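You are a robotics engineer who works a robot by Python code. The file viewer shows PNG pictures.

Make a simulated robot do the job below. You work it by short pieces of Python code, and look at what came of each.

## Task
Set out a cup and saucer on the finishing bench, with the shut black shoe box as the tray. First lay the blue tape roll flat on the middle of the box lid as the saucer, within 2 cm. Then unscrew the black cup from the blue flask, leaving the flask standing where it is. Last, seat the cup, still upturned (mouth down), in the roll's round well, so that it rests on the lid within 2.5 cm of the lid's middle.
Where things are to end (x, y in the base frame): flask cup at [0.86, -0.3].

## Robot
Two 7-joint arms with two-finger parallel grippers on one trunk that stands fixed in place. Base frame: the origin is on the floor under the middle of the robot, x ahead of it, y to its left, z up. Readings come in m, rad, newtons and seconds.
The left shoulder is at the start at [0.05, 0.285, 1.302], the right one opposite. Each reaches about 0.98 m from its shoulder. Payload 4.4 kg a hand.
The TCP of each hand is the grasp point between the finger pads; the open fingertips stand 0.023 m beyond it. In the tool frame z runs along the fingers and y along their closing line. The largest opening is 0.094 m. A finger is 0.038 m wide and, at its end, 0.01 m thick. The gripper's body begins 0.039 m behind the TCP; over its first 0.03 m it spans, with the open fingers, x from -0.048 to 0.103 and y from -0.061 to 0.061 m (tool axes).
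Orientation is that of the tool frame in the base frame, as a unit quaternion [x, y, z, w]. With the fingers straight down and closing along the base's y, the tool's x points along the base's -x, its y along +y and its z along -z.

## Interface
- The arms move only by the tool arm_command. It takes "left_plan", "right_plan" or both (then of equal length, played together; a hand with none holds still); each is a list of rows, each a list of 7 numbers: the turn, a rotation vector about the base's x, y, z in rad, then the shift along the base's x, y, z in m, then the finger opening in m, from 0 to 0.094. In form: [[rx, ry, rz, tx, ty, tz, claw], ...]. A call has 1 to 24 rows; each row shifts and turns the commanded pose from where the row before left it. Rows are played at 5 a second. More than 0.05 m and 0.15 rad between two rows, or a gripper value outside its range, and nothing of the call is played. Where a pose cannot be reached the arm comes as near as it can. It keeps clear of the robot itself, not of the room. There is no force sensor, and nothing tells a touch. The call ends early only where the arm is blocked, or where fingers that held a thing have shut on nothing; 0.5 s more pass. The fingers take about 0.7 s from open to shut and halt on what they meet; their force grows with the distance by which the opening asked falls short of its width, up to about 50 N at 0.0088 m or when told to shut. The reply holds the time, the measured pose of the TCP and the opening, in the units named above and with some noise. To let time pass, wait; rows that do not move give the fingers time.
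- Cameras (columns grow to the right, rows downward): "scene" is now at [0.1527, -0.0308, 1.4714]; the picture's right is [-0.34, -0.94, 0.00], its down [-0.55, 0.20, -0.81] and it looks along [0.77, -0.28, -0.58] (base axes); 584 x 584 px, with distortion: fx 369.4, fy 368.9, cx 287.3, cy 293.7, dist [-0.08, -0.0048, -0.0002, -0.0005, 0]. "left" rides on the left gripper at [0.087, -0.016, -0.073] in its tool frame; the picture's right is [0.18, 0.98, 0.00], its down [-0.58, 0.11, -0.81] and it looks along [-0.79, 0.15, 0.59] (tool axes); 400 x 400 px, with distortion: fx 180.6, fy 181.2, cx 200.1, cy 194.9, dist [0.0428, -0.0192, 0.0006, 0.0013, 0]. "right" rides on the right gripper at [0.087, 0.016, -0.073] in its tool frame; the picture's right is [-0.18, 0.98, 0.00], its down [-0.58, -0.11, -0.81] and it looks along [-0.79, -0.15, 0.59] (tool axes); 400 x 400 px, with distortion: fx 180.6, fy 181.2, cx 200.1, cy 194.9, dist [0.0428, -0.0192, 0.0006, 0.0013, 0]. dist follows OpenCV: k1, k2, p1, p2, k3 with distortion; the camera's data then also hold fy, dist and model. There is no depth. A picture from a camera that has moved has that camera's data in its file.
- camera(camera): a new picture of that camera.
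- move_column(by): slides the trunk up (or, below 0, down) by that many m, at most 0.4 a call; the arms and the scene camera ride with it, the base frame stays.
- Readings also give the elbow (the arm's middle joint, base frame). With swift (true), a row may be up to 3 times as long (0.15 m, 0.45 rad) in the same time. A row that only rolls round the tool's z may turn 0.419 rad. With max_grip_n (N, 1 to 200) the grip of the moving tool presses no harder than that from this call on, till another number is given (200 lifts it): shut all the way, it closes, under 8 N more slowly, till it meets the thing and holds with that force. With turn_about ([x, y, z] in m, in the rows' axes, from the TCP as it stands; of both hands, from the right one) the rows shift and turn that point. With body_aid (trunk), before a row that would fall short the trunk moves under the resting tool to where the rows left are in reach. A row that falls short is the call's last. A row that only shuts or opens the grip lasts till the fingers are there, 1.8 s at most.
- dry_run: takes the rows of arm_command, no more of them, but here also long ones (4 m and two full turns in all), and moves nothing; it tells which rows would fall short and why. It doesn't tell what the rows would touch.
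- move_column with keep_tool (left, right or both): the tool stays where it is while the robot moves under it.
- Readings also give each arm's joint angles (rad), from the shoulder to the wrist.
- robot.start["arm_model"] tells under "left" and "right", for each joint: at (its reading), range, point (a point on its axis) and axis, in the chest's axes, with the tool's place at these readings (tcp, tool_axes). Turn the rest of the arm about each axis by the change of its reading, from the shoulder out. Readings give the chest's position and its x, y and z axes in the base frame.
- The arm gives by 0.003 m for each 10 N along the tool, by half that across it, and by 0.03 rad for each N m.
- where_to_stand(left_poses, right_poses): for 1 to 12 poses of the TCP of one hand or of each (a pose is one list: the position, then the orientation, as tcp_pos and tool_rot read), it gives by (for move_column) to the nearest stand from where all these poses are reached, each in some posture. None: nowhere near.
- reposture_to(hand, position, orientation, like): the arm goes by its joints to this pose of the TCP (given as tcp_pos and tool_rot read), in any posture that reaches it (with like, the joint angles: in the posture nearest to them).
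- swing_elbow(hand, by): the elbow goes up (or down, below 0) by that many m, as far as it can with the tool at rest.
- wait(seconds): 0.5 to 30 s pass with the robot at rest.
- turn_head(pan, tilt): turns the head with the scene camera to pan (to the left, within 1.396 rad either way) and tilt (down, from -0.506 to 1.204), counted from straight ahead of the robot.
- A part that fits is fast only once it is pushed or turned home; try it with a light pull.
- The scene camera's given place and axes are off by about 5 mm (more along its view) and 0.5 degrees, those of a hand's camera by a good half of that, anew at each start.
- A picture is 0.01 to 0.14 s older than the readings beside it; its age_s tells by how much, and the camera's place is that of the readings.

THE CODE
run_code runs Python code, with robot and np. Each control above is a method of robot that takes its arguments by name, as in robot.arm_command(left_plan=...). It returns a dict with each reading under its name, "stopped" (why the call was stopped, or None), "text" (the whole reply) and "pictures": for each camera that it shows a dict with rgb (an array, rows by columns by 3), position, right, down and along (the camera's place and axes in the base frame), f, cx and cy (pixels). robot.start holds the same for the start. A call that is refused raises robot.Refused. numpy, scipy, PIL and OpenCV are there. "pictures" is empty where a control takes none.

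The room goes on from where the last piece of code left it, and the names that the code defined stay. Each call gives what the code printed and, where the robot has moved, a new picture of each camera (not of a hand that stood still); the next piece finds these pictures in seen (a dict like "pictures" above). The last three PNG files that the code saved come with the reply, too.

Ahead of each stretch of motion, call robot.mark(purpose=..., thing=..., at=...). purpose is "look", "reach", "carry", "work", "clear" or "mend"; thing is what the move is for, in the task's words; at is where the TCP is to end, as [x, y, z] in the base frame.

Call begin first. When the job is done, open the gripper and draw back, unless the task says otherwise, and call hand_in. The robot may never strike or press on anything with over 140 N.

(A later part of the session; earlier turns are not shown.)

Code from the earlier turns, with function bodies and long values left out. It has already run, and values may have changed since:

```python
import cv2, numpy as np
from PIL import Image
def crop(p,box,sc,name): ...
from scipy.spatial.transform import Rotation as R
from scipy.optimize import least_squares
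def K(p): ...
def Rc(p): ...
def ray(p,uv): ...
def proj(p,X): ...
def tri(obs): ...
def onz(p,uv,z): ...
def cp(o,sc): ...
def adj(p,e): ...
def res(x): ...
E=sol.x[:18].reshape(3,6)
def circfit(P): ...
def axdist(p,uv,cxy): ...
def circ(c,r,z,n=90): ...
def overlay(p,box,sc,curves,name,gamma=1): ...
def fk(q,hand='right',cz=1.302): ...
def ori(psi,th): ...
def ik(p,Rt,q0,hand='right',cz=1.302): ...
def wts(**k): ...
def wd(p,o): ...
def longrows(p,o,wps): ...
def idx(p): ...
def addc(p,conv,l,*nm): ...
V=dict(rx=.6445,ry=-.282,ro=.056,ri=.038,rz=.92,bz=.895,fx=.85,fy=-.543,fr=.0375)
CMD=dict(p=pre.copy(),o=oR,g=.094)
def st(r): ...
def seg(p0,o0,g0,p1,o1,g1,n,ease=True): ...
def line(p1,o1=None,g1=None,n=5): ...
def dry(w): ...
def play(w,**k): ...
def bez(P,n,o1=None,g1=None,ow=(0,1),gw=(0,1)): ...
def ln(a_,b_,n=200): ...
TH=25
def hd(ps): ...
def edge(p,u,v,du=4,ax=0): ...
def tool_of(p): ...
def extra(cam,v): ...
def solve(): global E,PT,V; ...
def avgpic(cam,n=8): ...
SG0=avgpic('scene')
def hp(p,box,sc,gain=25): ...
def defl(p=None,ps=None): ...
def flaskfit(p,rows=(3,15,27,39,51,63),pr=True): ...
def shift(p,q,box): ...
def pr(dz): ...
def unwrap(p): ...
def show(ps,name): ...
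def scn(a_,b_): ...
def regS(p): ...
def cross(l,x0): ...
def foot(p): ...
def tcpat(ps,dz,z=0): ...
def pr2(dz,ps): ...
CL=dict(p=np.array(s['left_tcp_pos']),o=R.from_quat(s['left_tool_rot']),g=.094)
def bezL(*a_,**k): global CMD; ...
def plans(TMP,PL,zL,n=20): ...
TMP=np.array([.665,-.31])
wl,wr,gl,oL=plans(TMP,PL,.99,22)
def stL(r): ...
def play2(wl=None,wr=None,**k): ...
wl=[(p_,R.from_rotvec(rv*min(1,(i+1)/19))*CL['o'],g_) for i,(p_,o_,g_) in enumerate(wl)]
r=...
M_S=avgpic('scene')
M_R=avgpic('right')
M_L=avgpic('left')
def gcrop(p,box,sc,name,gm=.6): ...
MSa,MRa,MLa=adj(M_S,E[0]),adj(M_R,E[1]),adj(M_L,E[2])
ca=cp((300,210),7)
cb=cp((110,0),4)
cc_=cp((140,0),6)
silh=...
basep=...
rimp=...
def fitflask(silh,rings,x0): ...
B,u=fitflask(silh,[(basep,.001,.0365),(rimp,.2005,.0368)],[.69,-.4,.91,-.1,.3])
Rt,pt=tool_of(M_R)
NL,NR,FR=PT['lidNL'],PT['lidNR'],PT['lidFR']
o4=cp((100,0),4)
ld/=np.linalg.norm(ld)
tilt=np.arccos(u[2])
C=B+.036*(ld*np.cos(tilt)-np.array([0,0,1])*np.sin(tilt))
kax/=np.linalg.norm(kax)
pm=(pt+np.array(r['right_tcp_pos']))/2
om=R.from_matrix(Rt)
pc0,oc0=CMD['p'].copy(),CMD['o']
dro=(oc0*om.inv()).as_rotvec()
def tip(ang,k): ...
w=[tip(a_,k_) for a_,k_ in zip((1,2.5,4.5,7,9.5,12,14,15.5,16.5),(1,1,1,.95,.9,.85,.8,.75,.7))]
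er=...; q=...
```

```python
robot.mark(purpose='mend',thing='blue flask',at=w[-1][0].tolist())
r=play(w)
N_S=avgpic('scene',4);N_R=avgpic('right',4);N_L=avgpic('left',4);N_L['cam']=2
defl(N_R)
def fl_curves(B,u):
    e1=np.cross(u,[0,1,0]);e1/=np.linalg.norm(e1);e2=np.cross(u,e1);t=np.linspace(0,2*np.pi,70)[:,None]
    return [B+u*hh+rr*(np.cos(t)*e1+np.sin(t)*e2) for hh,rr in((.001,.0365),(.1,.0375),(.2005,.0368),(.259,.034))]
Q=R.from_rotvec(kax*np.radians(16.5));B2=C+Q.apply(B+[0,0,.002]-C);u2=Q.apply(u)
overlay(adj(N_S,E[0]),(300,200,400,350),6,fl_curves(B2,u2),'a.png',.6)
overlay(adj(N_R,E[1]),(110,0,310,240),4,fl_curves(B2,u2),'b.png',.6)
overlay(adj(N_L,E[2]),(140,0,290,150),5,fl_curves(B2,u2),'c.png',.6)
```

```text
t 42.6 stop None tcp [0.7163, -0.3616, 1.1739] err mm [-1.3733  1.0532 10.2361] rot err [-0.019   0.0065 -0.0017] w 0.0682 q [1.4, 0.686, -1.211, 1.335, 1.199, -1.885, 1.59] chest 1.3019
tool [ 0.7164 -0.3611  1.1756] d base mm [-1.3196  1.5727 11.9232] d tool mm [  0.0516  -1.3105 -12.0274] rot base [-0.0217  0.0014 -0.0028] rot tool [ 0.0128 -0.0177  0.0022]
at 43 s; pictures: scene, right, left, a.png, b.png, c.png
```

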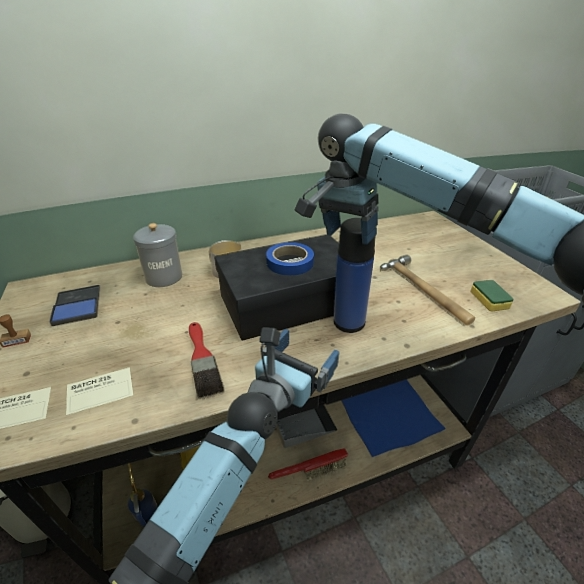

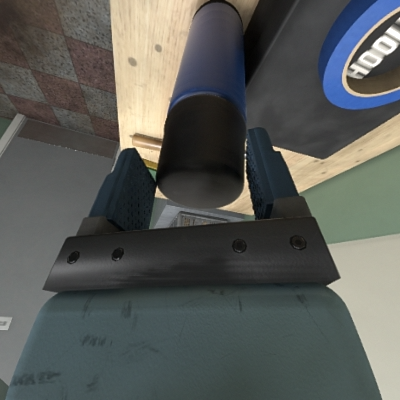

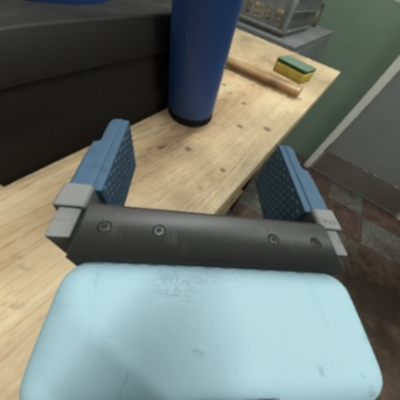

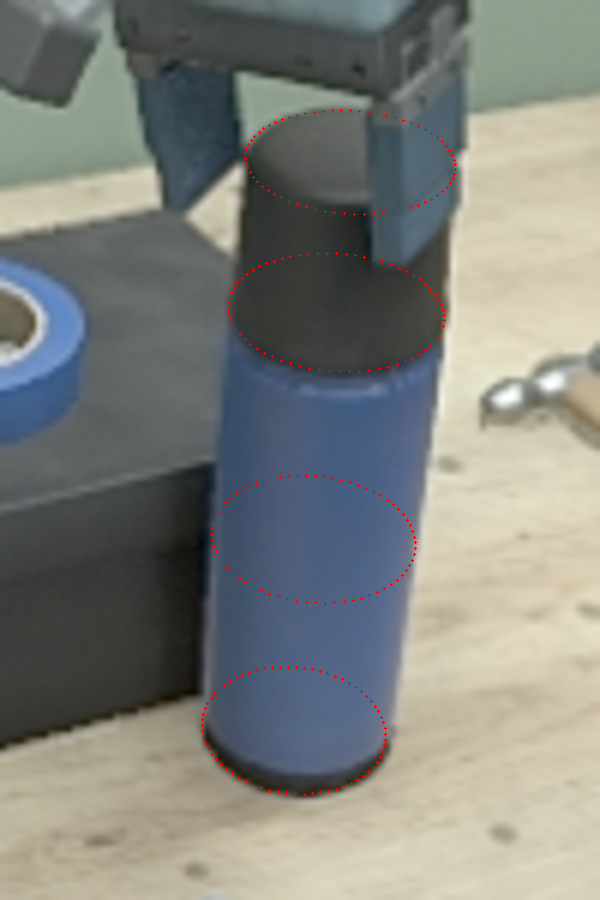

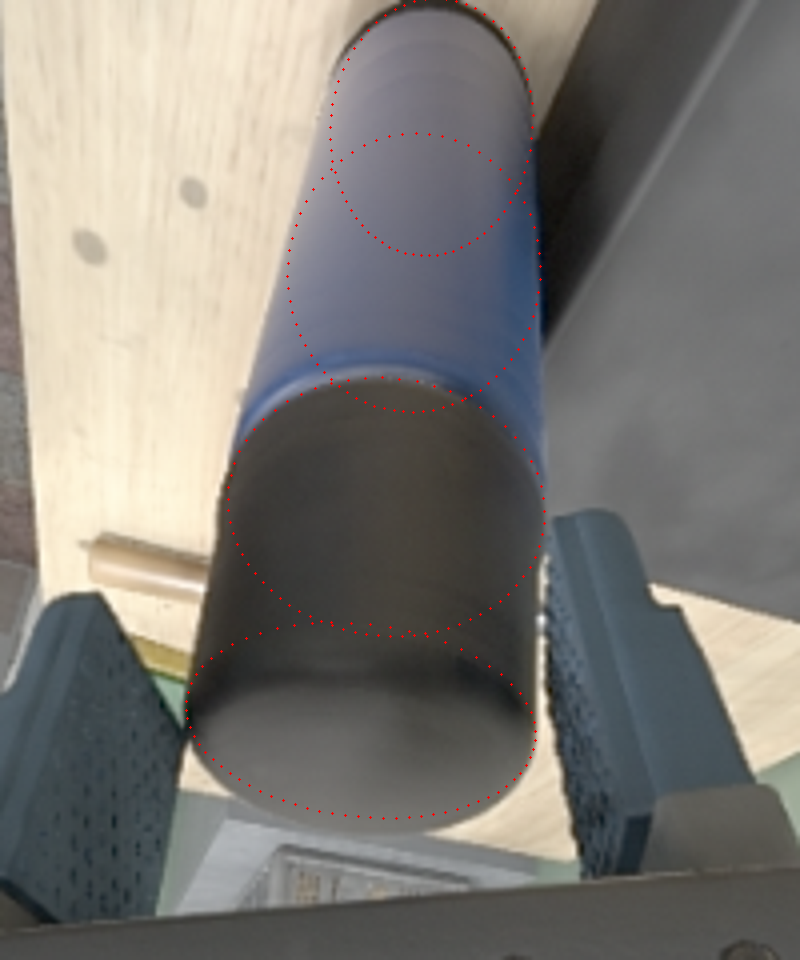

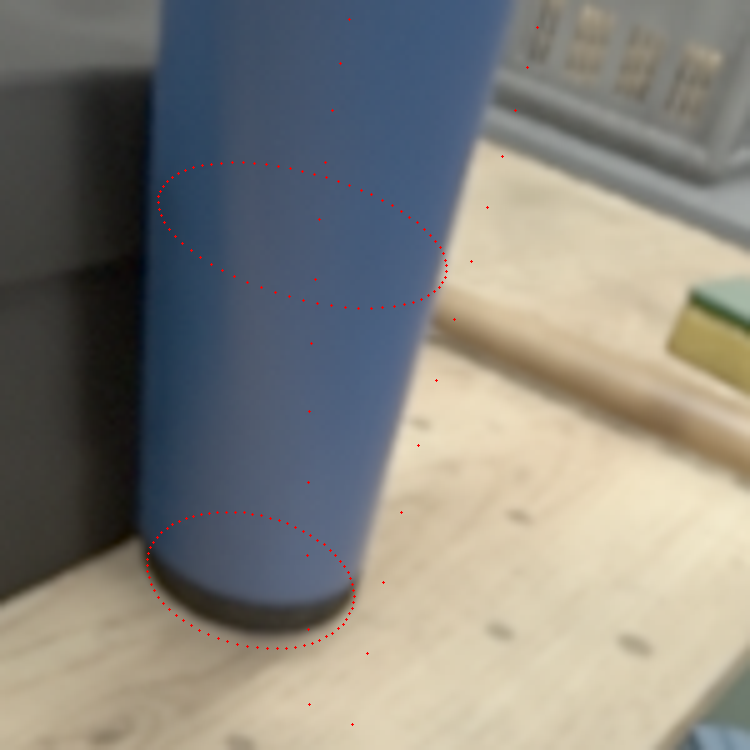

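```python
w=[tip(17.2,.35),tip(17.8,0)];w.append((w[-1][0],w[-1][1],.094))
robot.mark(purpose='mend',thing='blue flask',at=w[-1][0].tolist())
r=play(w)
N_S=avgpic('scene',6);N_R=avgpic('right',6);N_L=avgpic('left',6);N_L['cam']=2
defl(N_R)
Q=R.from_rotvec(kax*np.radians(19));B2=C+Q.apply(B+[0,0,.002]-C);u2=Q.apply(u)
overlay(adj(N_S,E[0]),(300,200,400,350),6,fl_curves(B2,u2),'a.png',.6)
overlay(adj(N_R,E[1]),(110,0,310,240),4,fl_curves(B2,u2),'b.png',.6)
overlay(adj(N_L,E[2]),(140,0,290,150),5,fl_curves(B2,u2)[:2],'c.png',.6)
```

```text
t 43.5 stop None tcp [0.722, -0.3653, 1.1748] err mm [0.637  0.6816 0.2327] rot err [ 0.0019 -0.0033  0.0003] w 0.0938 q [1.429, 0.688, -1.255, 1.309, 1.244, -1.869, 1.583] chest 1.3034
tool [ 0.7205 -0.3651  1.1757] d base mm [-0.8167  0.8763  1.0985] d tool mm [ 0.9855 -0.3738 -1.2372] rot base [-0.001  -0.0024 -0.0002] rot tool [-0.0014 -0.0021  0.0007]
at 44 s; pictures: scene, right, left, a.png, b.png, c.png
```

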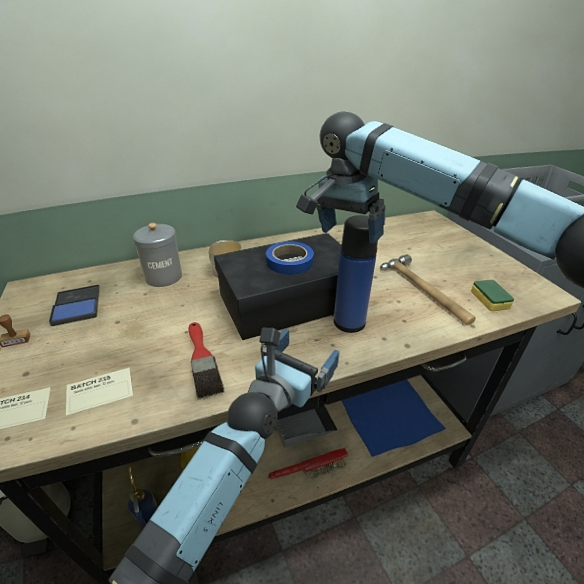

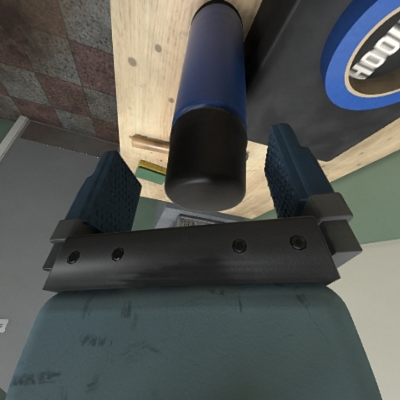

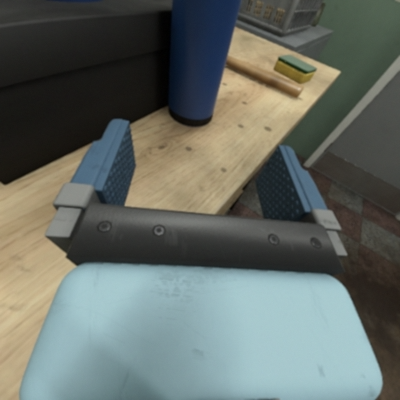

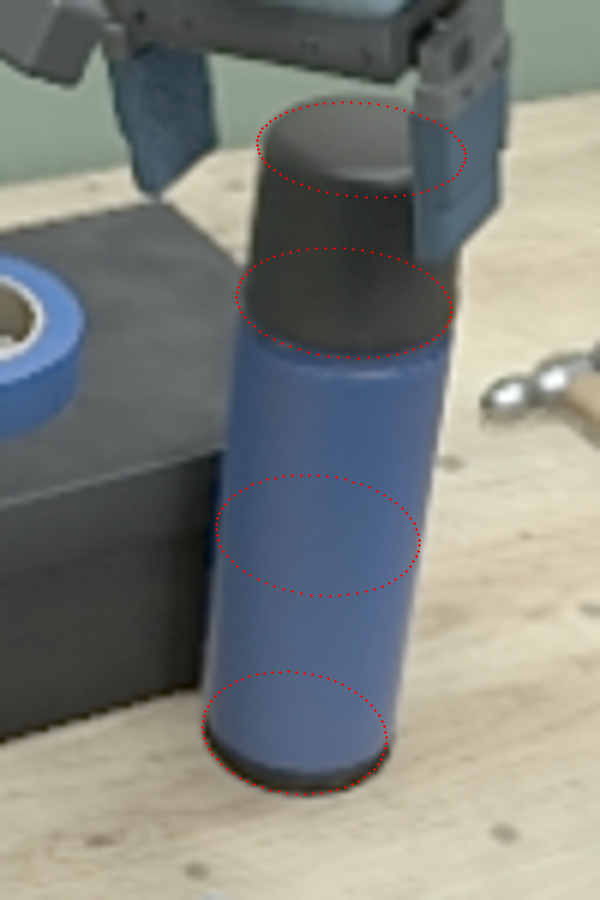

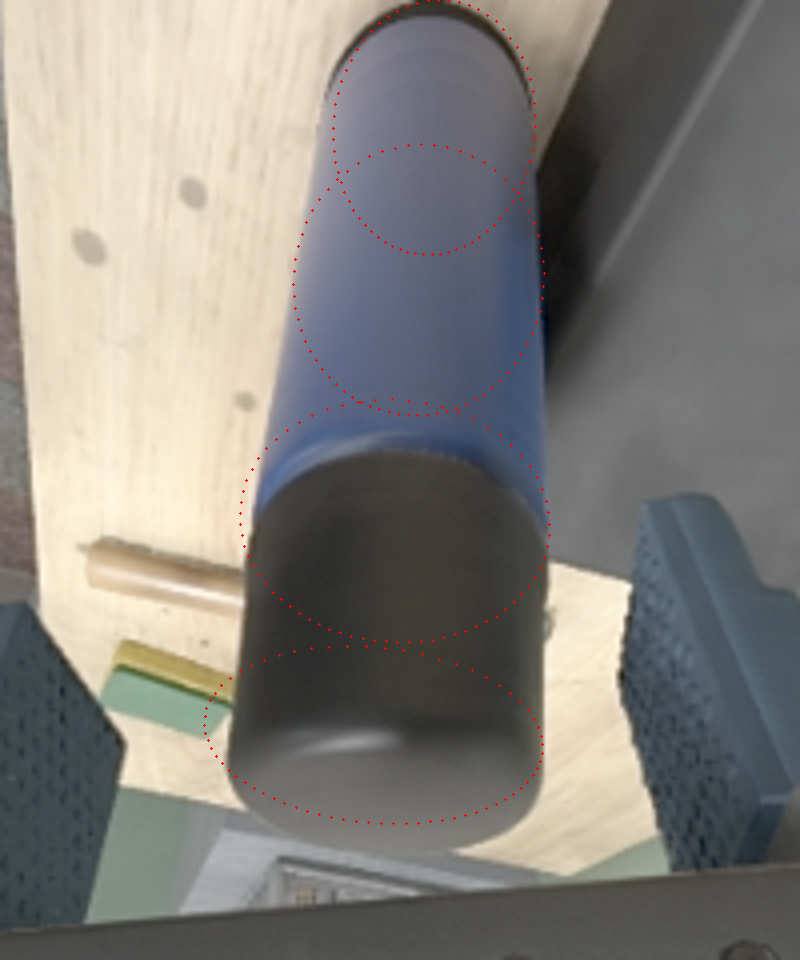

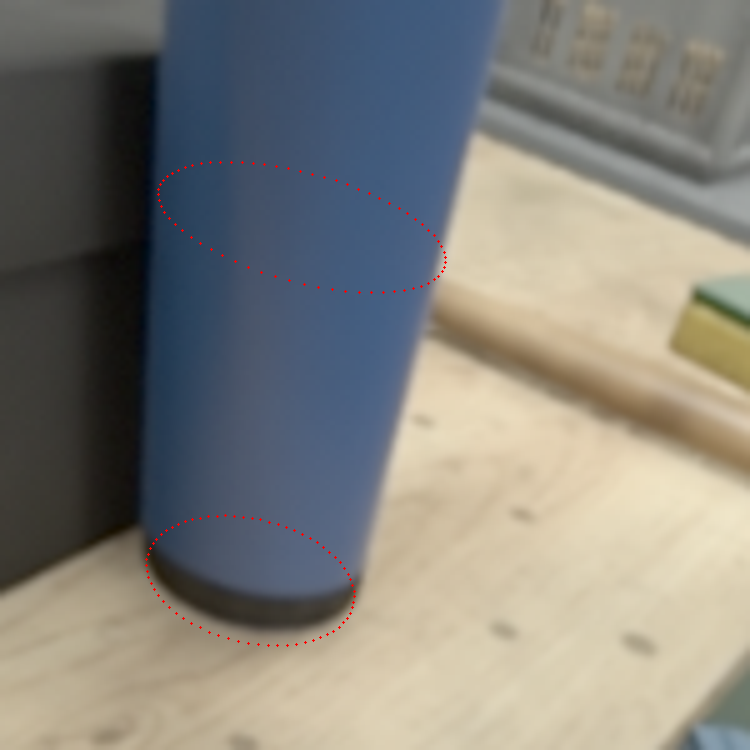

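```python
NSa,NRa,NLa=adj(N_S,E[0]),adj(N_R,E[1]),adj(N_L,E[2])
ca=cp((300,200),6);cb=cp((110,0),4);cc_=cp((140,0),5)
silh=[(NSa,ca(*x)) for x in[(236,330),(223,470),(203,700),(451,345),(430,510),(396,720)]]+[(NRa,cb(*x)) for x in[(322,115),(292,290),(258,490),(535,140),(546,420),(547,500)]]+[(NLa,cc_(*x)) for x in[(166,10),(152,280),(141,520),(502,10),(435,290),(368,555)]]
basep=[(NSa,ca(*x)) for x in[(210,755),(250,790),(305,799),(355,788),(388,758)]]+[(NRa,cb(*x)) for x in[(340,55),(385,12),(435,2),(490,22),(525,75)]]
rimp=[(NSa,ca(*x)) for x in[(260,330),(300,352),(350,359),(400,353),(440,333)]]+[(NRa,cb(*x)) for x in[(275,492),(330,460),(400,449),(460,460),(520,498)]]
B3,u3=fitflask(silh,[(basep,.001,.0365),(rimp,.2005,.0368)],[.743,-.403,.898,0,0]);print(B3,u3,B3+.23*u3)
print('lid front',[onz(NRa,cb(*x),1.015) for x in[(757,0),(600,280)]],'FR',onz(NRa,(327,160),1.016))
print('scene lid',[onz(NSa,x,1.015) for x in[ca(165,203)]])
gcrop(N_S,(205,225,385,345),6,'a.png')
```

```text
[ 0.5  0.7  0.4 -0.5  1.   0.7  1.9  0.8 -0.  -0.5 -1.1 -1.8  0.3  1.2
  2.1 -1.1 -0.5 -1.  -0.1  0.4 -0.5 -0.7  0.6  1.5  0.2 -0.8 -0.7 -0.3
  1.1  2.3  1.5  0.1 -0.9 -1.4 -3.5 -4.3 -4.2 -3. ]
[ 0.7423 -0.403   0.8943] [0.0006 0.0039 1.    ] [ 0.7424 -0.4021  1.1243]
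lid front [array([ 0.7772, -0.311 ,  1.015 ]), array([ 0.781 , -0.3671,  1.015 ])] FR [ 0.9772 -0.4472  1.016 ]
scene lid [array([ 0.9776, -0.4471,  1.015 ])]
at 44 s; pictures: a.png
```

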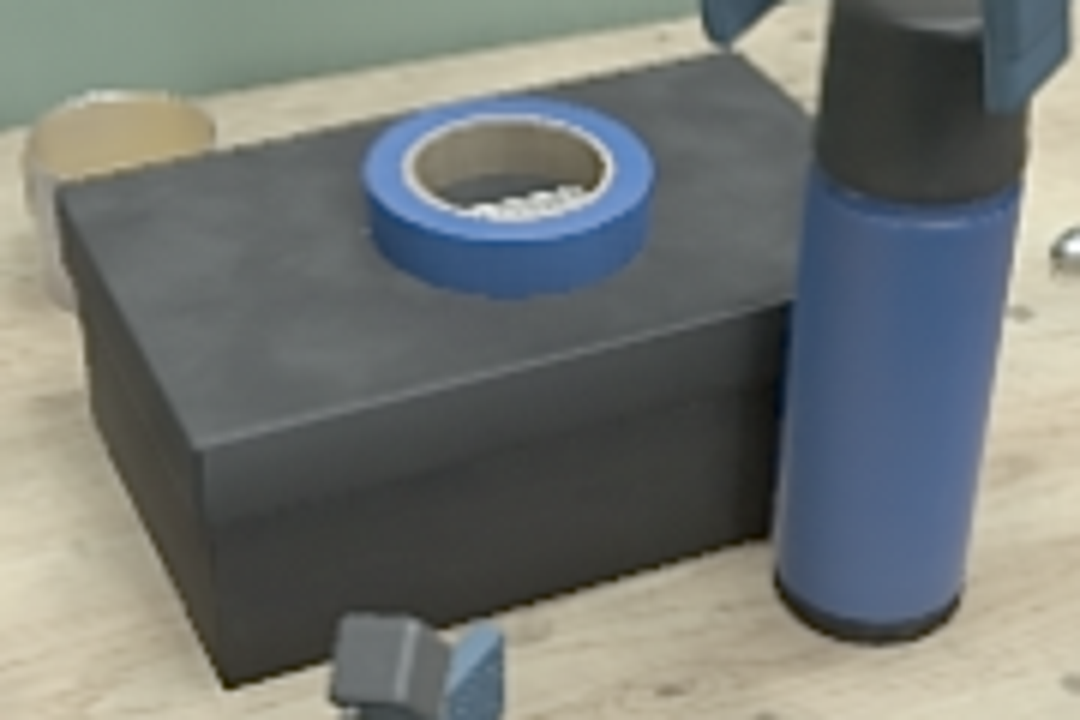

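```python
N_S=avgpic('scene',6);N_R=avgpic('right',6);N_L=avgpic('left',6);N_L['cam']=2
NSa,NRa,NLa=adj(N_S,E[0]),adj(N_R,E[1]),adj(N_L,E[2])
B3=np.array([.742,-.402,.8975]);u3=np.array([0,0,1.])
overlay(NSa,(300,200,400,350),6,fl_curves(B3,u3),'a.png',.6)
overlay(NRa,(110,0,310,240),4,fl_curves(B3,u3),'b.png',.6)
z6=cp((205,225),6)
cn=[onz(NSa,z6(*x),1.015) for x in[(200,447),(57,186),(730,52)]];print(cn,(cn[0]+cn[2])/2)
```

```text
[array([ 0.7663, -0.1459,  1.015 ]), array([ 0.9626, -0.1335,  1.015 ]), array([ 0.9793, -0.4455,  1.015 ])] [ 0.8728 -0.2957  1.015 ]
at 45 s; pictures: a.png, b.png
```

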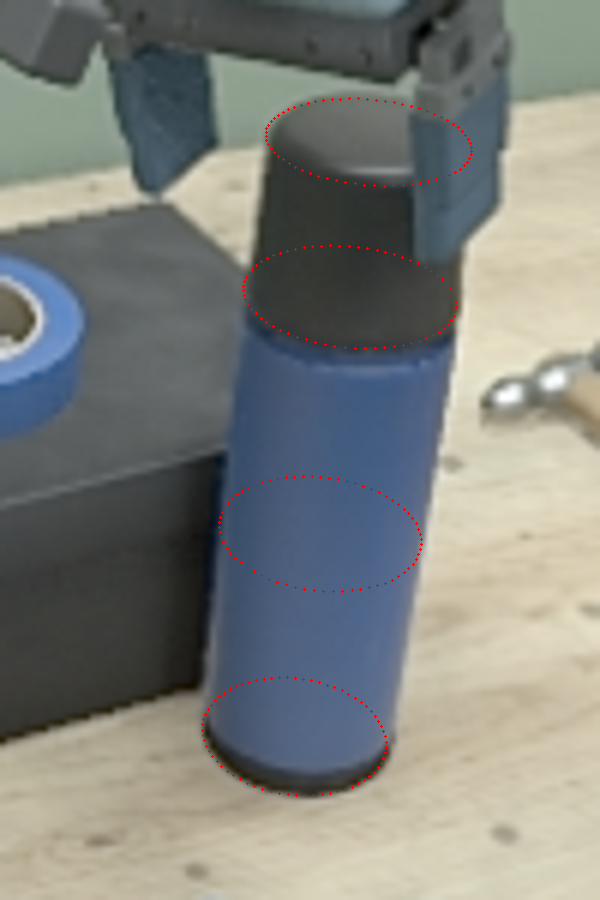

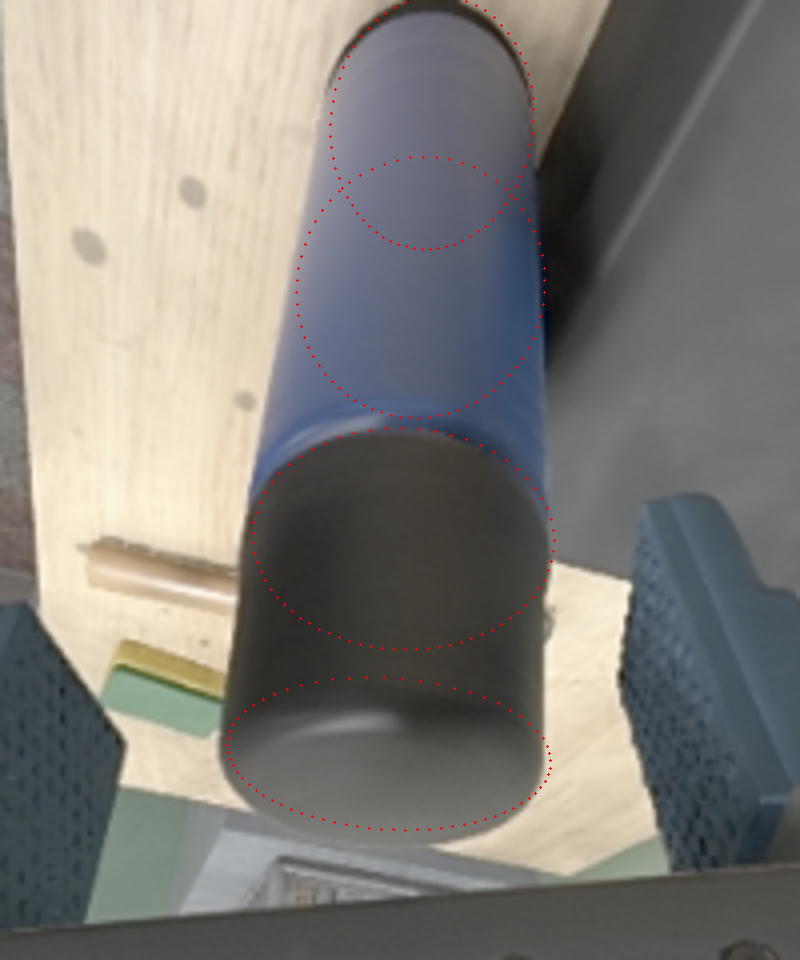

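```python
F2=np.array([.7412,-.4025,1.128]);oV=ori(-60,0)
w=bez([CMD['p'],[F2[0],F2[1],1.165],F2],5,oV,ow=(0,.7))
dry(w+[(np.r_[TMP,1.14],oV,0),(np.r_[TMP,1.128],oV,0),(np.r_[TMP,1.128],ori(30,0),0),(np.r_[TMP,1.128],ori(120,0),0)])
robot.mark(purpose='mend',thing='blue flask',at=F2.tolist())
r=play(w+[(F2,oV,0.)],max_grip_n=200)
D0=avgpic('right',4);DL0=avgpic('left',4);defl(D0)
r=play(line(F2+[-.002,0,.012],n=2))
D1=avgpic('right',4);DL1=avgpic('left',4);defl(D1)
def pair(a_,b_,box,sc,name,gm=.6):
    ims=[Image.fromarray((255*(np.asarray(p['rgb'])/255.)**gm).astype(np.uint8)).crop(box) for p in(a_,b_)]
    W,Hh=ims[0].width*sc,ims[0].height*sc;im=Image.new('RGB',(2*W,Hh))
    for i,x in enumerate(ims): im.paste(x.resize((W,Hh),Image.BICUBIC),(i*W,0))
    im.save(name)
pair(D0,D1,(100,0,300,240),3,'a.png');pair(DL0,DL1,(140,0,290,150),4,'b.png')
```

```text
every row is in reach
t 47.0 stop None tcp [0.7418, -0.4028, 1.1262] err mm [ 0.6 -0.3 -1.8] rot err [ 0.0007 -0.0027  0.0044] w 0.0725 q [1.335, 0.717, -1.175, 1.19, 1.316, -1.719, 1.464] chest 1.3035
tool [ 0.7419 -0.404   1.1288] d base mm [ 0.6757 -1.4502  0.8451] d tool mm [-1.5938 -0.1399 -0.8451] rot base [ 0.0001 -0.0049  0.0029] rot tool [-0.0042 -0.0024 -0.0029]
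t 47.9 stop None tcp [0.741, -0.4026, 1.1385] err mm [ 1.8 -0.1 -1.5] rot err [ 0.0007 -0.0027  0.0044] w 0.0725 q [1.347, 0.721, -1.168, 1.203, 1.319, -1.74, 1.47] chest 1.3035
tool [ 0.7399 -0.403   1.1399] d base mm [ 0.7198 -0.5167 -0.0986] d tool mm [-0.8074  0.365   0.0986] rot base [ 0.0017 -0.0049  0.0034] rot tool [-0.0051 -0.001  -0.0034]
at 48 s; pictures: scene, right, left, a.png, b.png
```

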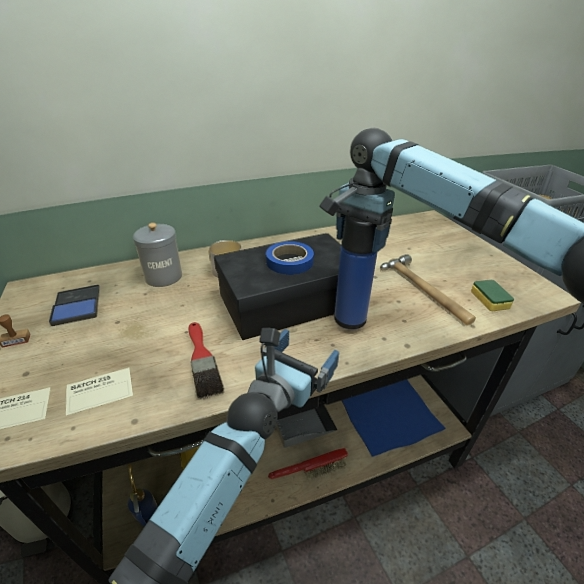

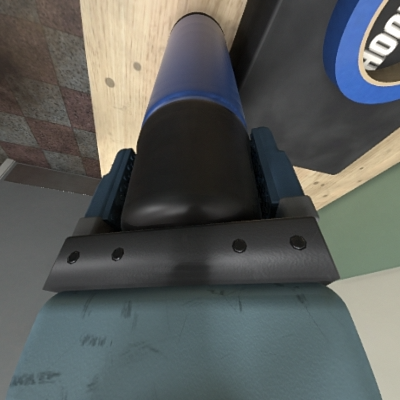

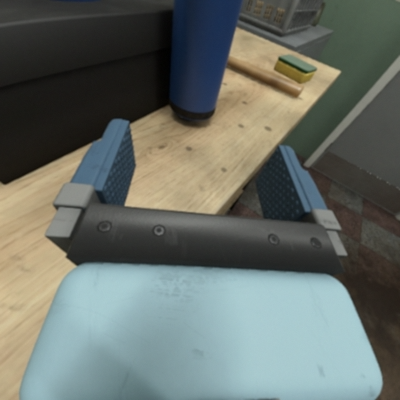

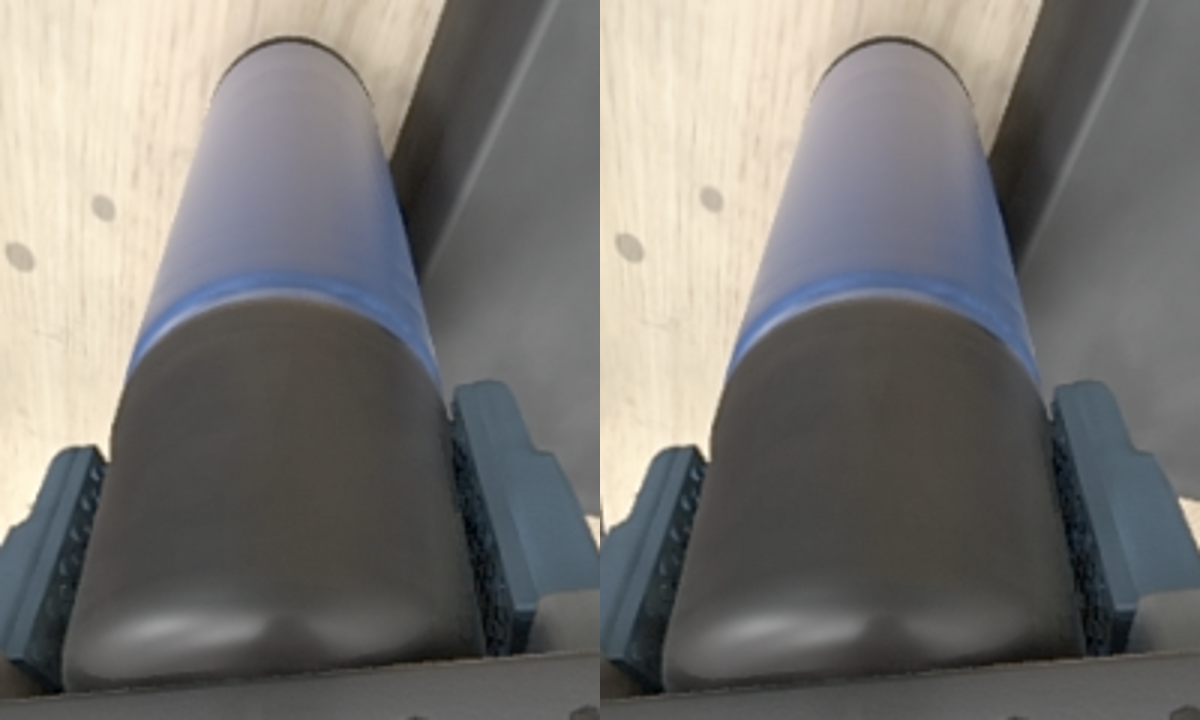

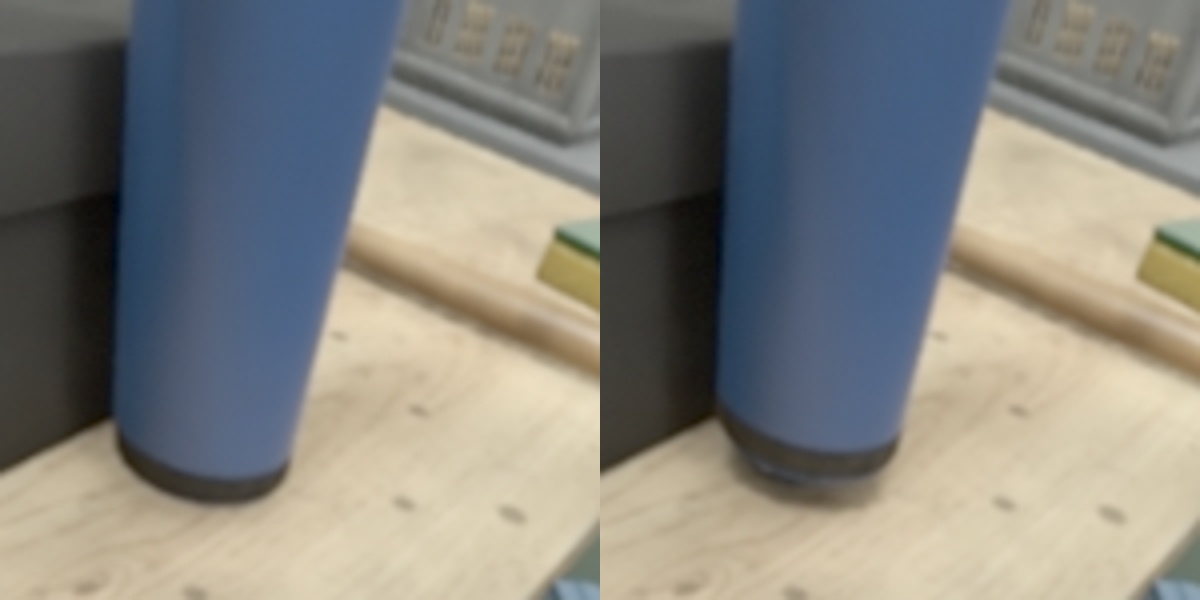

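```python
for (p_,o_,g_),(pl_,ol_,gl_) in zip(wr,wl): print(p_,o_.as_matrix()[:,2],g_,'|',pl_,gl_)
print(shift(D0,D1,(150,85,235,115)),shift(D0,D1,(172,8,222,30)))
```

```text
[ 0.8496 -0.5393  1.1547] [ 0.4019 -0.1306 -0.9063] 0.0 | [ 0.5558 -0.0278  1.3679] 0.094
[ 0.8415 -0.5397  1.1627] [ 0.4019 -0.1306 -0.9063] 0.0 | [ 0.5533 -0.0285  1.3549] 0.094
[ 0.828  -0.5404  1.1666] [ 0.4019 -0.1306 -0.9063] 0.0 | [ 0.5507 -0.03    1.3391] 0.094
[ 0.8117 -0.5411  1.1679] [ 0.3988 -0.1398 -0.9063] 0.0 | [ 0.548  -0.0324  1.3209] 0.094
[ 0.7934 -0.5419  1.168 ] [ 0.3928 -0.156  -0.9063] 0.0 | [ 0.5455 -0.036   1.3006] 0.094
[ 0.7734 -0.5426  1.168 ] [ 0.3854 -0.1734 -0.9063] 0.0 | [ 0.5434 -0.0408  1.2786] 0.094
[ 0.7521 -0.5427  1.168 ] [ 0.3767 -0.1917 -0.9063] 0.0 | [ 0.5418 -0.047   1.2552] 0.094
[ 0.7297 -0.5416  1.168 ] [ 0.3665 -0.2104 -0.9063] 0.0 | [ 0.5409 -0.0546  1.2309] 0.094
[ 0.7068 -0.5374  1.168 ] [ 0.3551 -0.2292 -0.9063] 0.0 | [ 0.5406 -0.0636  1.2061] 0.094
[ 0.6867 -0.5253  1.168 ] [ 0.3423 -0.2478 -0.9063] 0.0 | [ 0.541  -0.0738  1.1811] 0.094
[ 0.6757 -0.504   1.168 ] [ 0.3284 -0.266  -0.9063] 0.0 | [ 0.5423 -0.0852  1.1562] 0.094
[ 0.6709 -0.4804  1.168 ] [ 0.3136 -0.2833 -0.9063] 0.0 | [ 0.5443 -0.0975  1.1319] 0.094
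[ 0.6685 -0.4567  1.168 ] [ 0.298  -0.2997 -0.9063] 0.0 | [ 0.5471 -0.1107  1.1085] 0.094
[ 0.6672 -0.4334  1.168 ] [ 0.282  -0.3148 -0.9063] 0.0 | [ 0.5507 -0.1245  1.0862] 0.094
[ 0.6665 -0.411   1.168 ] [ 0.2658 -0.3286 -0.9063] 0.0 | [ 0.5551 -0.1387  1.0656] 0.094
[ 0.6661 -0.3897  1.1679] [ 0.2498 -0.3409 -0.9063] 0.0 | [ 0.5602 -0.1531  1.0468] 0.094
[ 0.6659 -0.3697  1.1678] [ 0.2343 -0.3517 -0.9063] 0.0 | [ 0.5659 -0.1675  1.0302] 0.094
[ 0.6658 -0.3514  1.1674] [ 0.2196 -0.3611 -0.9063] 0.0 | [ 0.5722 -0.1814  1.0162] 0.094
[ 0.6657 -0.3351  1.1657] [ 0.2113 -0.366  -0.9063] 0.0 | [ 0.579  -0.1946  1.005 ] 0.094
[ 0.6656 -0.3216  1.1618] [ 0.2113 -0.366  -0.9063] 0.0 | [ 0.5859 -0.2067  0.997 ] 0.094
[ 0.6656 -0.313   1.1541] [ 0.2113 -0.366  -0.9063] 0.0 | [ 0.5927 -0.217   0.9921] 0.094
[ 0.6656 -0.311   1.1455] [ 0.2113 -0.366  -0.9063] 0.0 | [ 0.5985 -0.2249  0.99  ] 0.094
(array([ 0.06, -0.05]), 0.999) (array([ 0.14, -0.12]), 0.995)
at 48 s; pictures: none, as the robot has not moved
```

```python
T2=np.r_[TMP,1.1278];p0=CMD['p']
robot.mark(purpose='carry',thing='blue flask',at=T2.tolist())
r=play(bez([p0,p0+[-.025,.005,.012],T2+[.015,-.035,.028],T2+[0,0,.022],T2],9))
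D2=avgpic('right',4);DL2=avgpic('left',4);defl(D2)
print(shift(D0,D2,(150,85,235,115)),shift(D0,D2,(172,8,222,30)))
overlay(adj(DL2,E[2]),(0,0,400,300),3,fl_curves(np.r_[TMP,.8975],u3)[:2],'c.png',.6)
```

```text
t 50.0 stop None tcp [0.6653, -0.3103, 1.1286] err mm [ 0.3 -0.3  0.8] rot err [ 0.0007 -0.0027  0.0044] w 0.0725 q [1.293, 0.754, -1.187, 1.546, 1.361, -1.751, 1.778] chest 1.3031
tool [ 0.6667 -0.309   1.1284] d base mm [1.7258 0.9866 0.6114] d tool mm [-0.0085  1.9879 -0.6114] rot base [ 0.0006 -0.0056  0.0027] rot tool [-0.0052 -0.0023 -0.0027]
(array([-3.09,  1.48]), 0.86) (array([-0.58, -0.03]), 0.938)
at 50 s; pictures: scene, right, c.png
```

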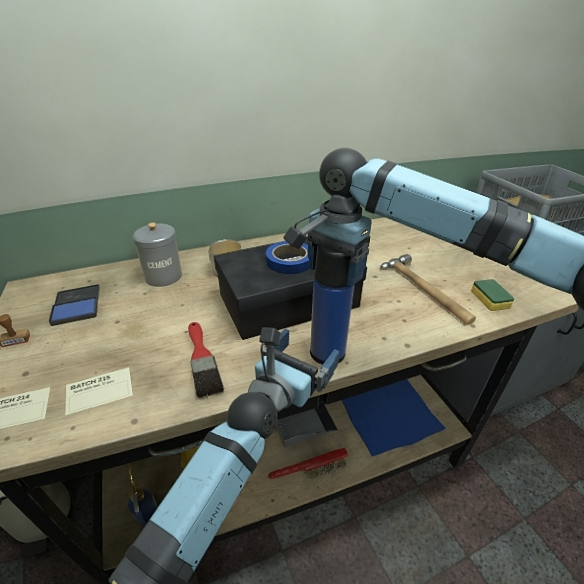

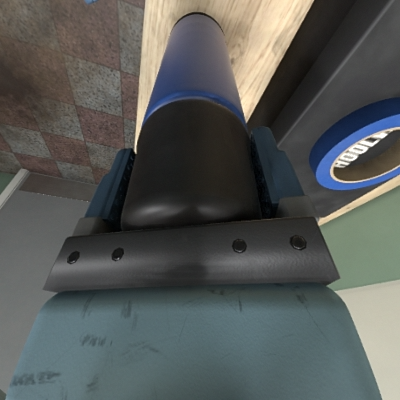

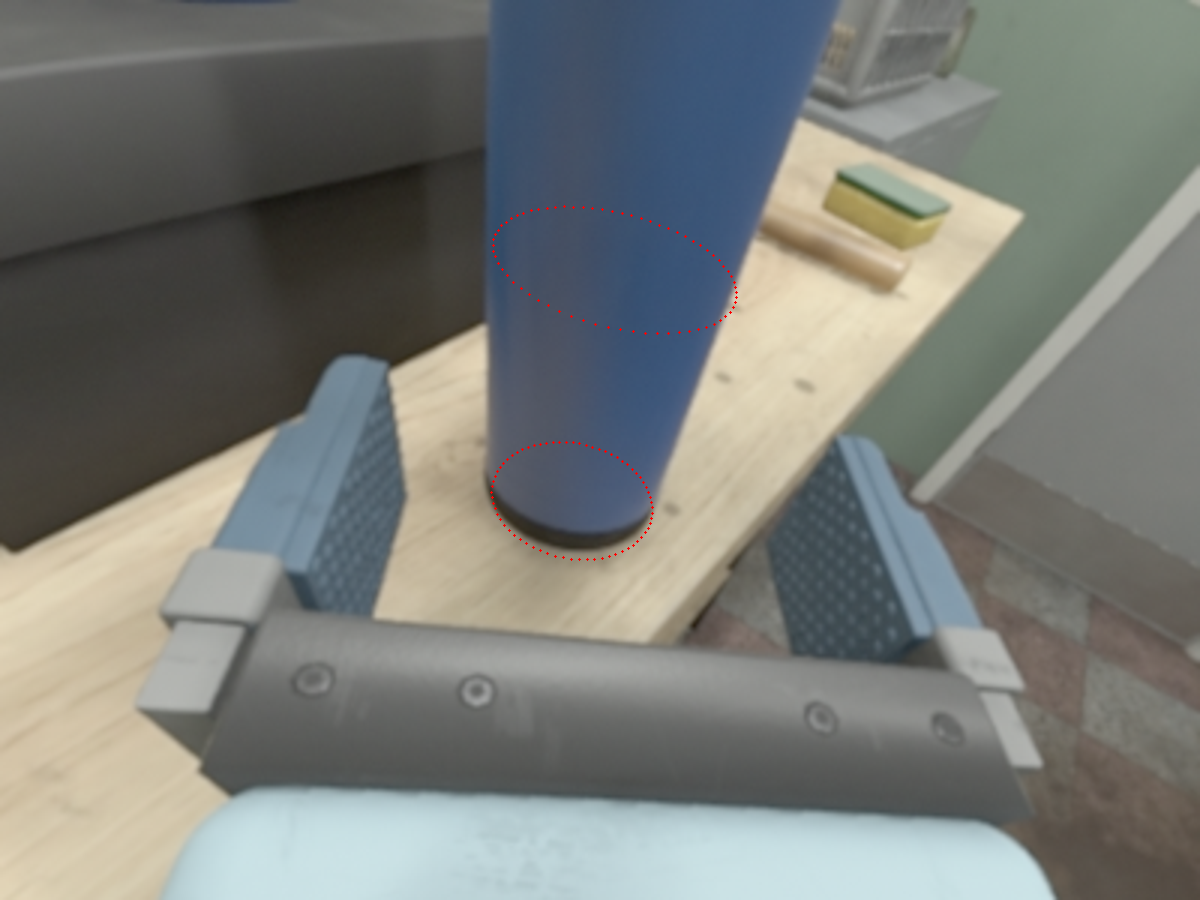

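```python
wl=seg(CL['p'],CL['o'],.094,gl,oL,.094,6)
t=robot.dry_run(left_plan=longrows(CL['p'],CL['o'],wl))['text'];print(t)
if t.startswith('every'):
    robot.mark(purpose='reach',thing='blue flask',at=gl.tolist())
    r=play2(wl)
    DL3=avgpic('left',4)
    overlay(adj(DL3,E[2]),(0,0,400,300),3,fl_curves(np.r_[TMP,.8975],u3)[:2],'c.png',.6)
```

```text
left hand would fall short: row 3, 4, 5, 6 (row 3: the arm would meet the robot's body; short by 0.009 m and 0.0 rad; another posture of the arm reaches the last pose; with body_aid the robot looks for a place from which the rows are in reach)
at 50 s; pictures: scene
```

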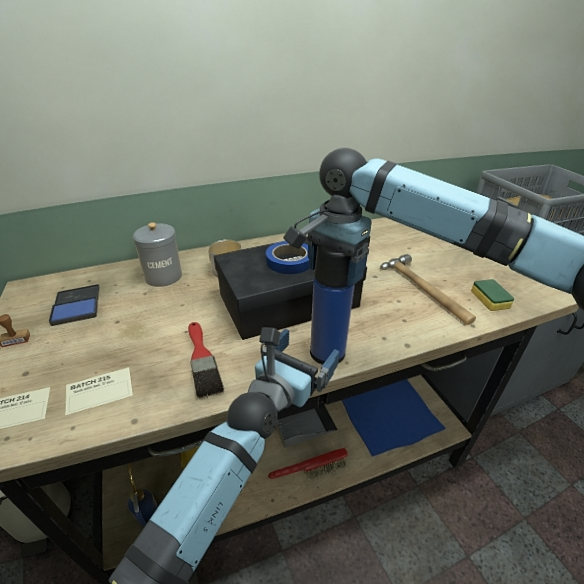

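```python
def oLf(PL,th=90): return ori(PL,th)*R.from_euler('z',180,degrees=True)
for PL_ in(-40,-52,-60,-68,-76):
  for zL in(.97,.99,1.01):
    g2=np.r_[TMP,zL]-.008*hd(PL_)
    w=bezL([CL['p'],g2-.06*hd(PL_),g2],7,oLf(PL_),ow=(0,.6))
    print(PL_,zL,robot.dry_run(left_plan=longrows(CL['p'],CL['o'],w))['text'][:140])
```

```text
-40 0.97 left hand would fall short: row 1, 2, 3, 4 (row 1: the arm would meet the robot's body; short by 0.008 m and 0.035 rad; another posture of t
-40 0.99 left hand would fall short: row 1, 2, 3, 4 (row 1: the arm would meet the robot's body; short by 0.009 m and 0.035 rad; another posture of t
-40 1.01 left hand would fall short: row 1, 2, 3, 4 (row 1: the arm would meet the robot's body; short by 0.009 m and 0.035 rad; another posture of t
-52 0.97 left hand would fall short: row 4, 5, 6, 7 (row 4: the arm would meet the robot's body; short by 0.017 m and 0.0 rad; another posture of the
-52 0.99 left hand would fall short: row 4, 5, 6, 7 (row 4: the arm would meet the robot's body; short by 0.018 m and 0.0 rad; another posture of the
-52 1.01 left hand would fall short: row 4, 5, 6, 7 (row 4: the arm would meet the robot's body; short by 0.018 m and 0.0 rad; another posture of the
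-60 0.97 every row is in reach
-60 0.99 every row is in reach
-60 1.01 every row is in reach
-68 0.97 every row is in reach
-68 0.99 every row is in reach
-68 1.01 every row is in reach
-76 0.97 every row is in reach
-76 0.99 every row is in reach
-76 1.01 every row is in reach
at 50 s; pictures: scene
```

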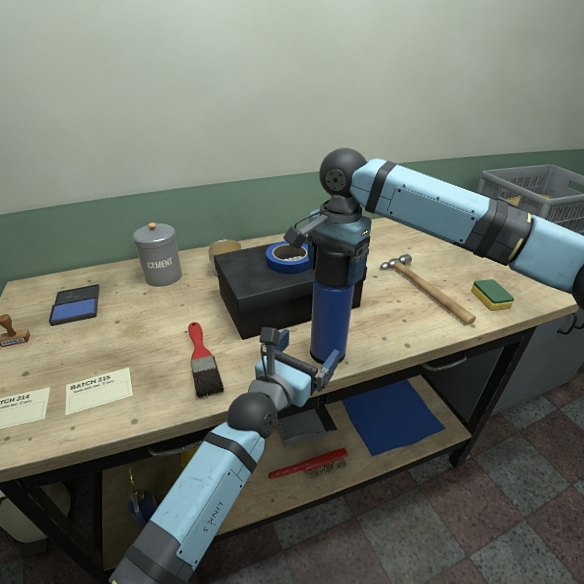

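```python
PL=-70;oL=oLf(PL);gl=np.r_[TMP,.99]-.008*hd(PL)
wl=bezL([CL['p'],gl-.075*hd(PL),gl-.04*hd(PL),gl],7,oL,ow=(0,.6))
t=robot.dry_run(left_plan=longrows(CL['p'],CL['o'],wl))['text'];print(t)
for p_,o_,_ in wl: print(o_.inv().apply(np.r_[TMP,.99]-p_))
if t.startswith('every'):
    robot.mark(purpose='reach',thing='blue flask',at=gl.tolist())
    r=play2(wl)
    if r['stopped'] is None and np.linalg.norm(np.array(r['left_tcp_pos'])-gl)<.004:
        r=play2([(gl,oL,0.)],max_grip_n=200)
D3=avgpic('right');defl(D3);DL3=avgpic('left',4)
```

```text
every row is in reach
[0.     0.0011 0.1006]
[-0.      0.0018  0.0877]
[-0.      0.0007  0.0705]
[ 0.     -0.0017  0.0511]
[ 0.     -0.0003  0.0327]
[ 0.     -0.      0.0176]
[ 0.    -0.     0.008]
L stop None tcp [0.6629, -0.3013, 0.9895] err mm [ 0.6362  1.1825 -0.5   ] rot err [ 0.0005  0.0031 -0.0002] w 0.094 q [1.154, -0.222, -1.78, 0.791, -2.142, -0.377, 0.326] [0.4173, 0.1746, 1.1355]
t 52.6 stop None tcp [0.6651, -0.3108, 1.1287] err mm [ 0.1 -0.8  0.9] rot err [ 0.0007 -0.0027  0.0044] w 0.0725 q [1.293, 0.756, -1.185, 1.546, 1.36, -1.751, 1.777] chest 1.3031
L stop None tcp [0.6633, -0.3018, 0.9899] err mm [ 1.0362  0.6825 -0.1   ] rot err [-0.0032 -0.0046  0.001 ] w 0.073 q [1.152, -0.225, -1.778, 0.785, -2.145, -0.384, 0.323] [0.4175, 0.1702, 1.1358]
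t 53.6 stop None tcp [0.6646, -0.3108, 1.1279] err mm [-0.4 -0.8  0.1] rot err [ 0.0015 -0.0055  0.0027] w 0.0725 q [1.293, 0.756, -1.185, 1.546, 1.358, -1.751, 1.777] chest 1.3031
tool [ 0.6662 -0.3097  1.1287] d base mm [1.2083 0.3257 0.8566] d tool mm [-0.3221  1.2092 -0.8566] rot base [ 0.0015 -0.0063  0.0021] rot tool [-0.0061 -0.0019 -0.0021]
at 54 s; pictures: scene, left
```

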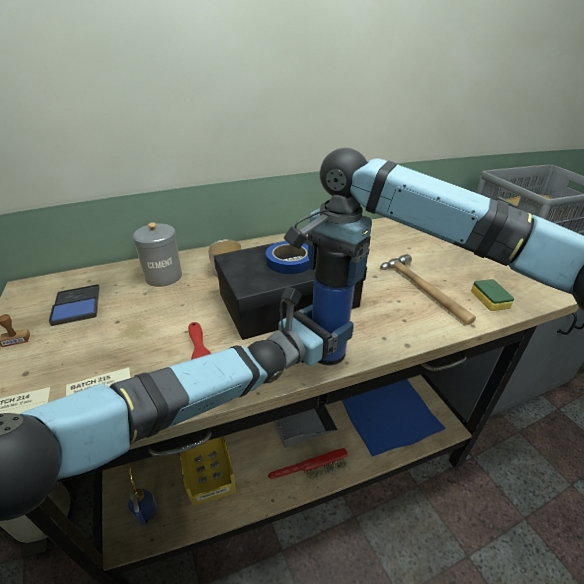

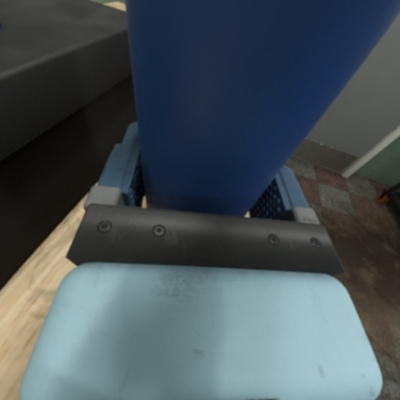

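```python
robot.mark(purpose='work',thing='black cup',at=T2.tolist())
w=[(T2,ori(-60+x,0),0.) for x in(4,11,20,29,38,45)]
dry(w+[(T2,ori(60,0),0),(T2,ori(150,0),0),(T2,ori(200,0),0)])
SD3=avgpic('scene')
r=play2(None,w)
D4=avgpic('right');defl(D4);DL4=avgpic('left',4)
pair(D3,D4,(120,0,270,150),4,'a.png')
print(shift(DL3,DL4,(290,150,395,240)))
```

```text
every row is in reach
L stop None tcp [0.663, -0.3049, 0.9892] err mm [ 0.7362 -2.4175 -0.8   ] rot err [ 0.0023 -0.0016 -0.0013] w 0.073 q [1.152, -0.227, -1.782, 0.782, -2.145, -0.38, 0.323] [0.4176, 0.1696, 1.1337]
t 55.5 stop None tcp [0.6662, -0.3105, 1.1286] err mm [ 1.2 -0.5  0.8] rot err [ 0.0077 -0.003   0.0012] w 0.0725 q [1.314, 0.761, -1.22, 1.541, 1.381, -1.728, 0.995] chest 1.3024
tool [ 0.6678 -0.3103  1.1288] d base mm [ 2.8421 -0.3067  1.0458] d tool mm [-2.8246  0.4393 -1.0458] rot base [ 0.007  -0.0051 -0.0006] rot tool [-0.008  -0.0031  0.0006]
(array([0.23, 0.  ]), 0.996)
at 55 s; pictures: scene, right, left, a.png
```

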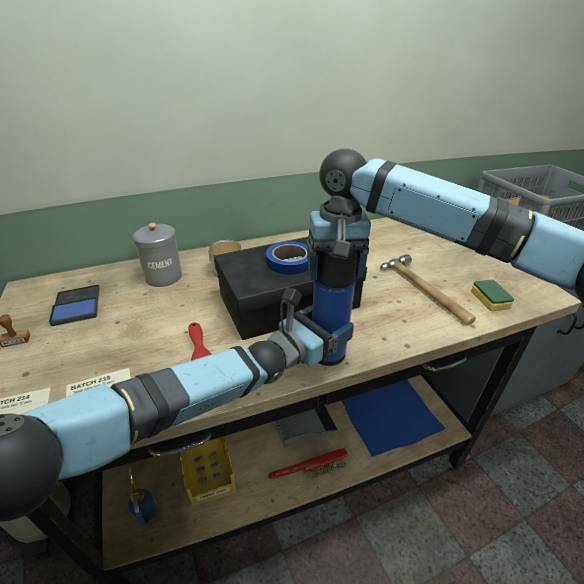

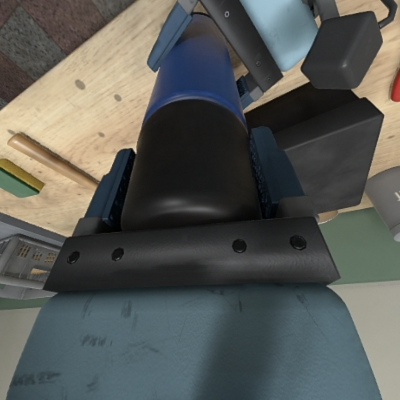

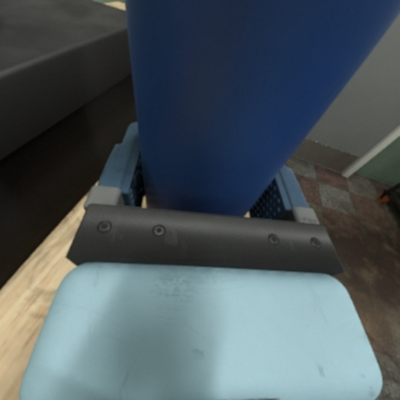

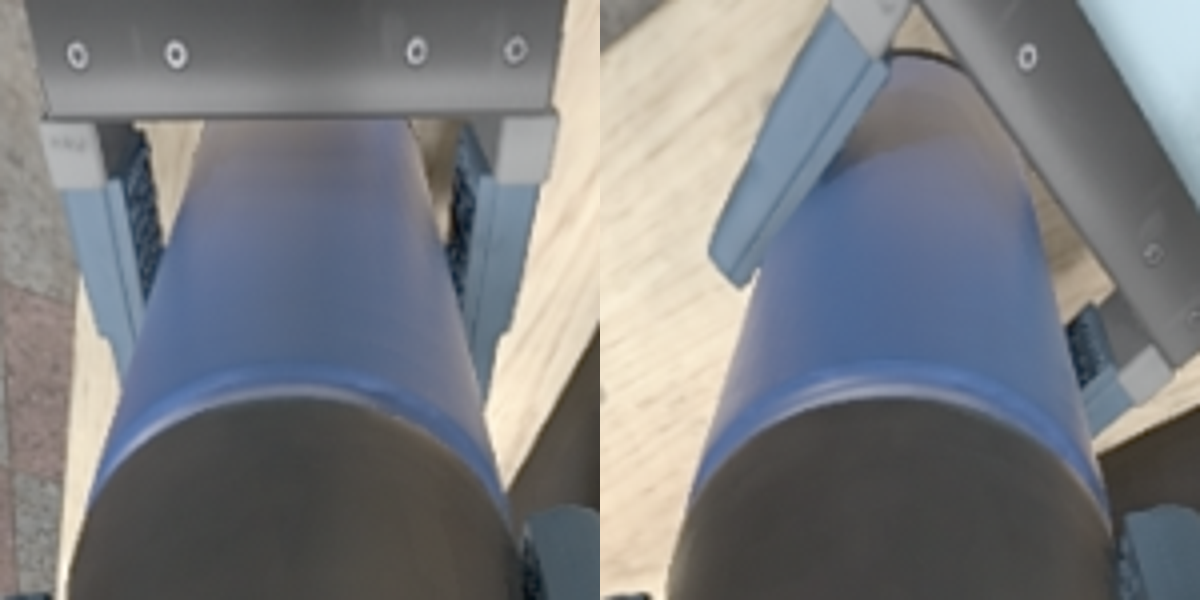

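```python
T3=np.r_[TMP+[.0005,0],1.143];oT=ori(-57,TH)
robot.mark(purpose='reach',thing='black cup',at=T3.tolist())
w=[(T2,CMD['o'],.094)]+[(T2+(T3-T2)*min(1,(i+1)/5),ori(-15-42*(i+1)/7,TH*(i+1)/7),.094) for i in range(7)]
t=robot.dry_run(right_plan=longrows(CMD['p'],CMD['o'],w))['text'];print(t)
```

```text
every row is in reach
at 55 s; pictures: scene
```

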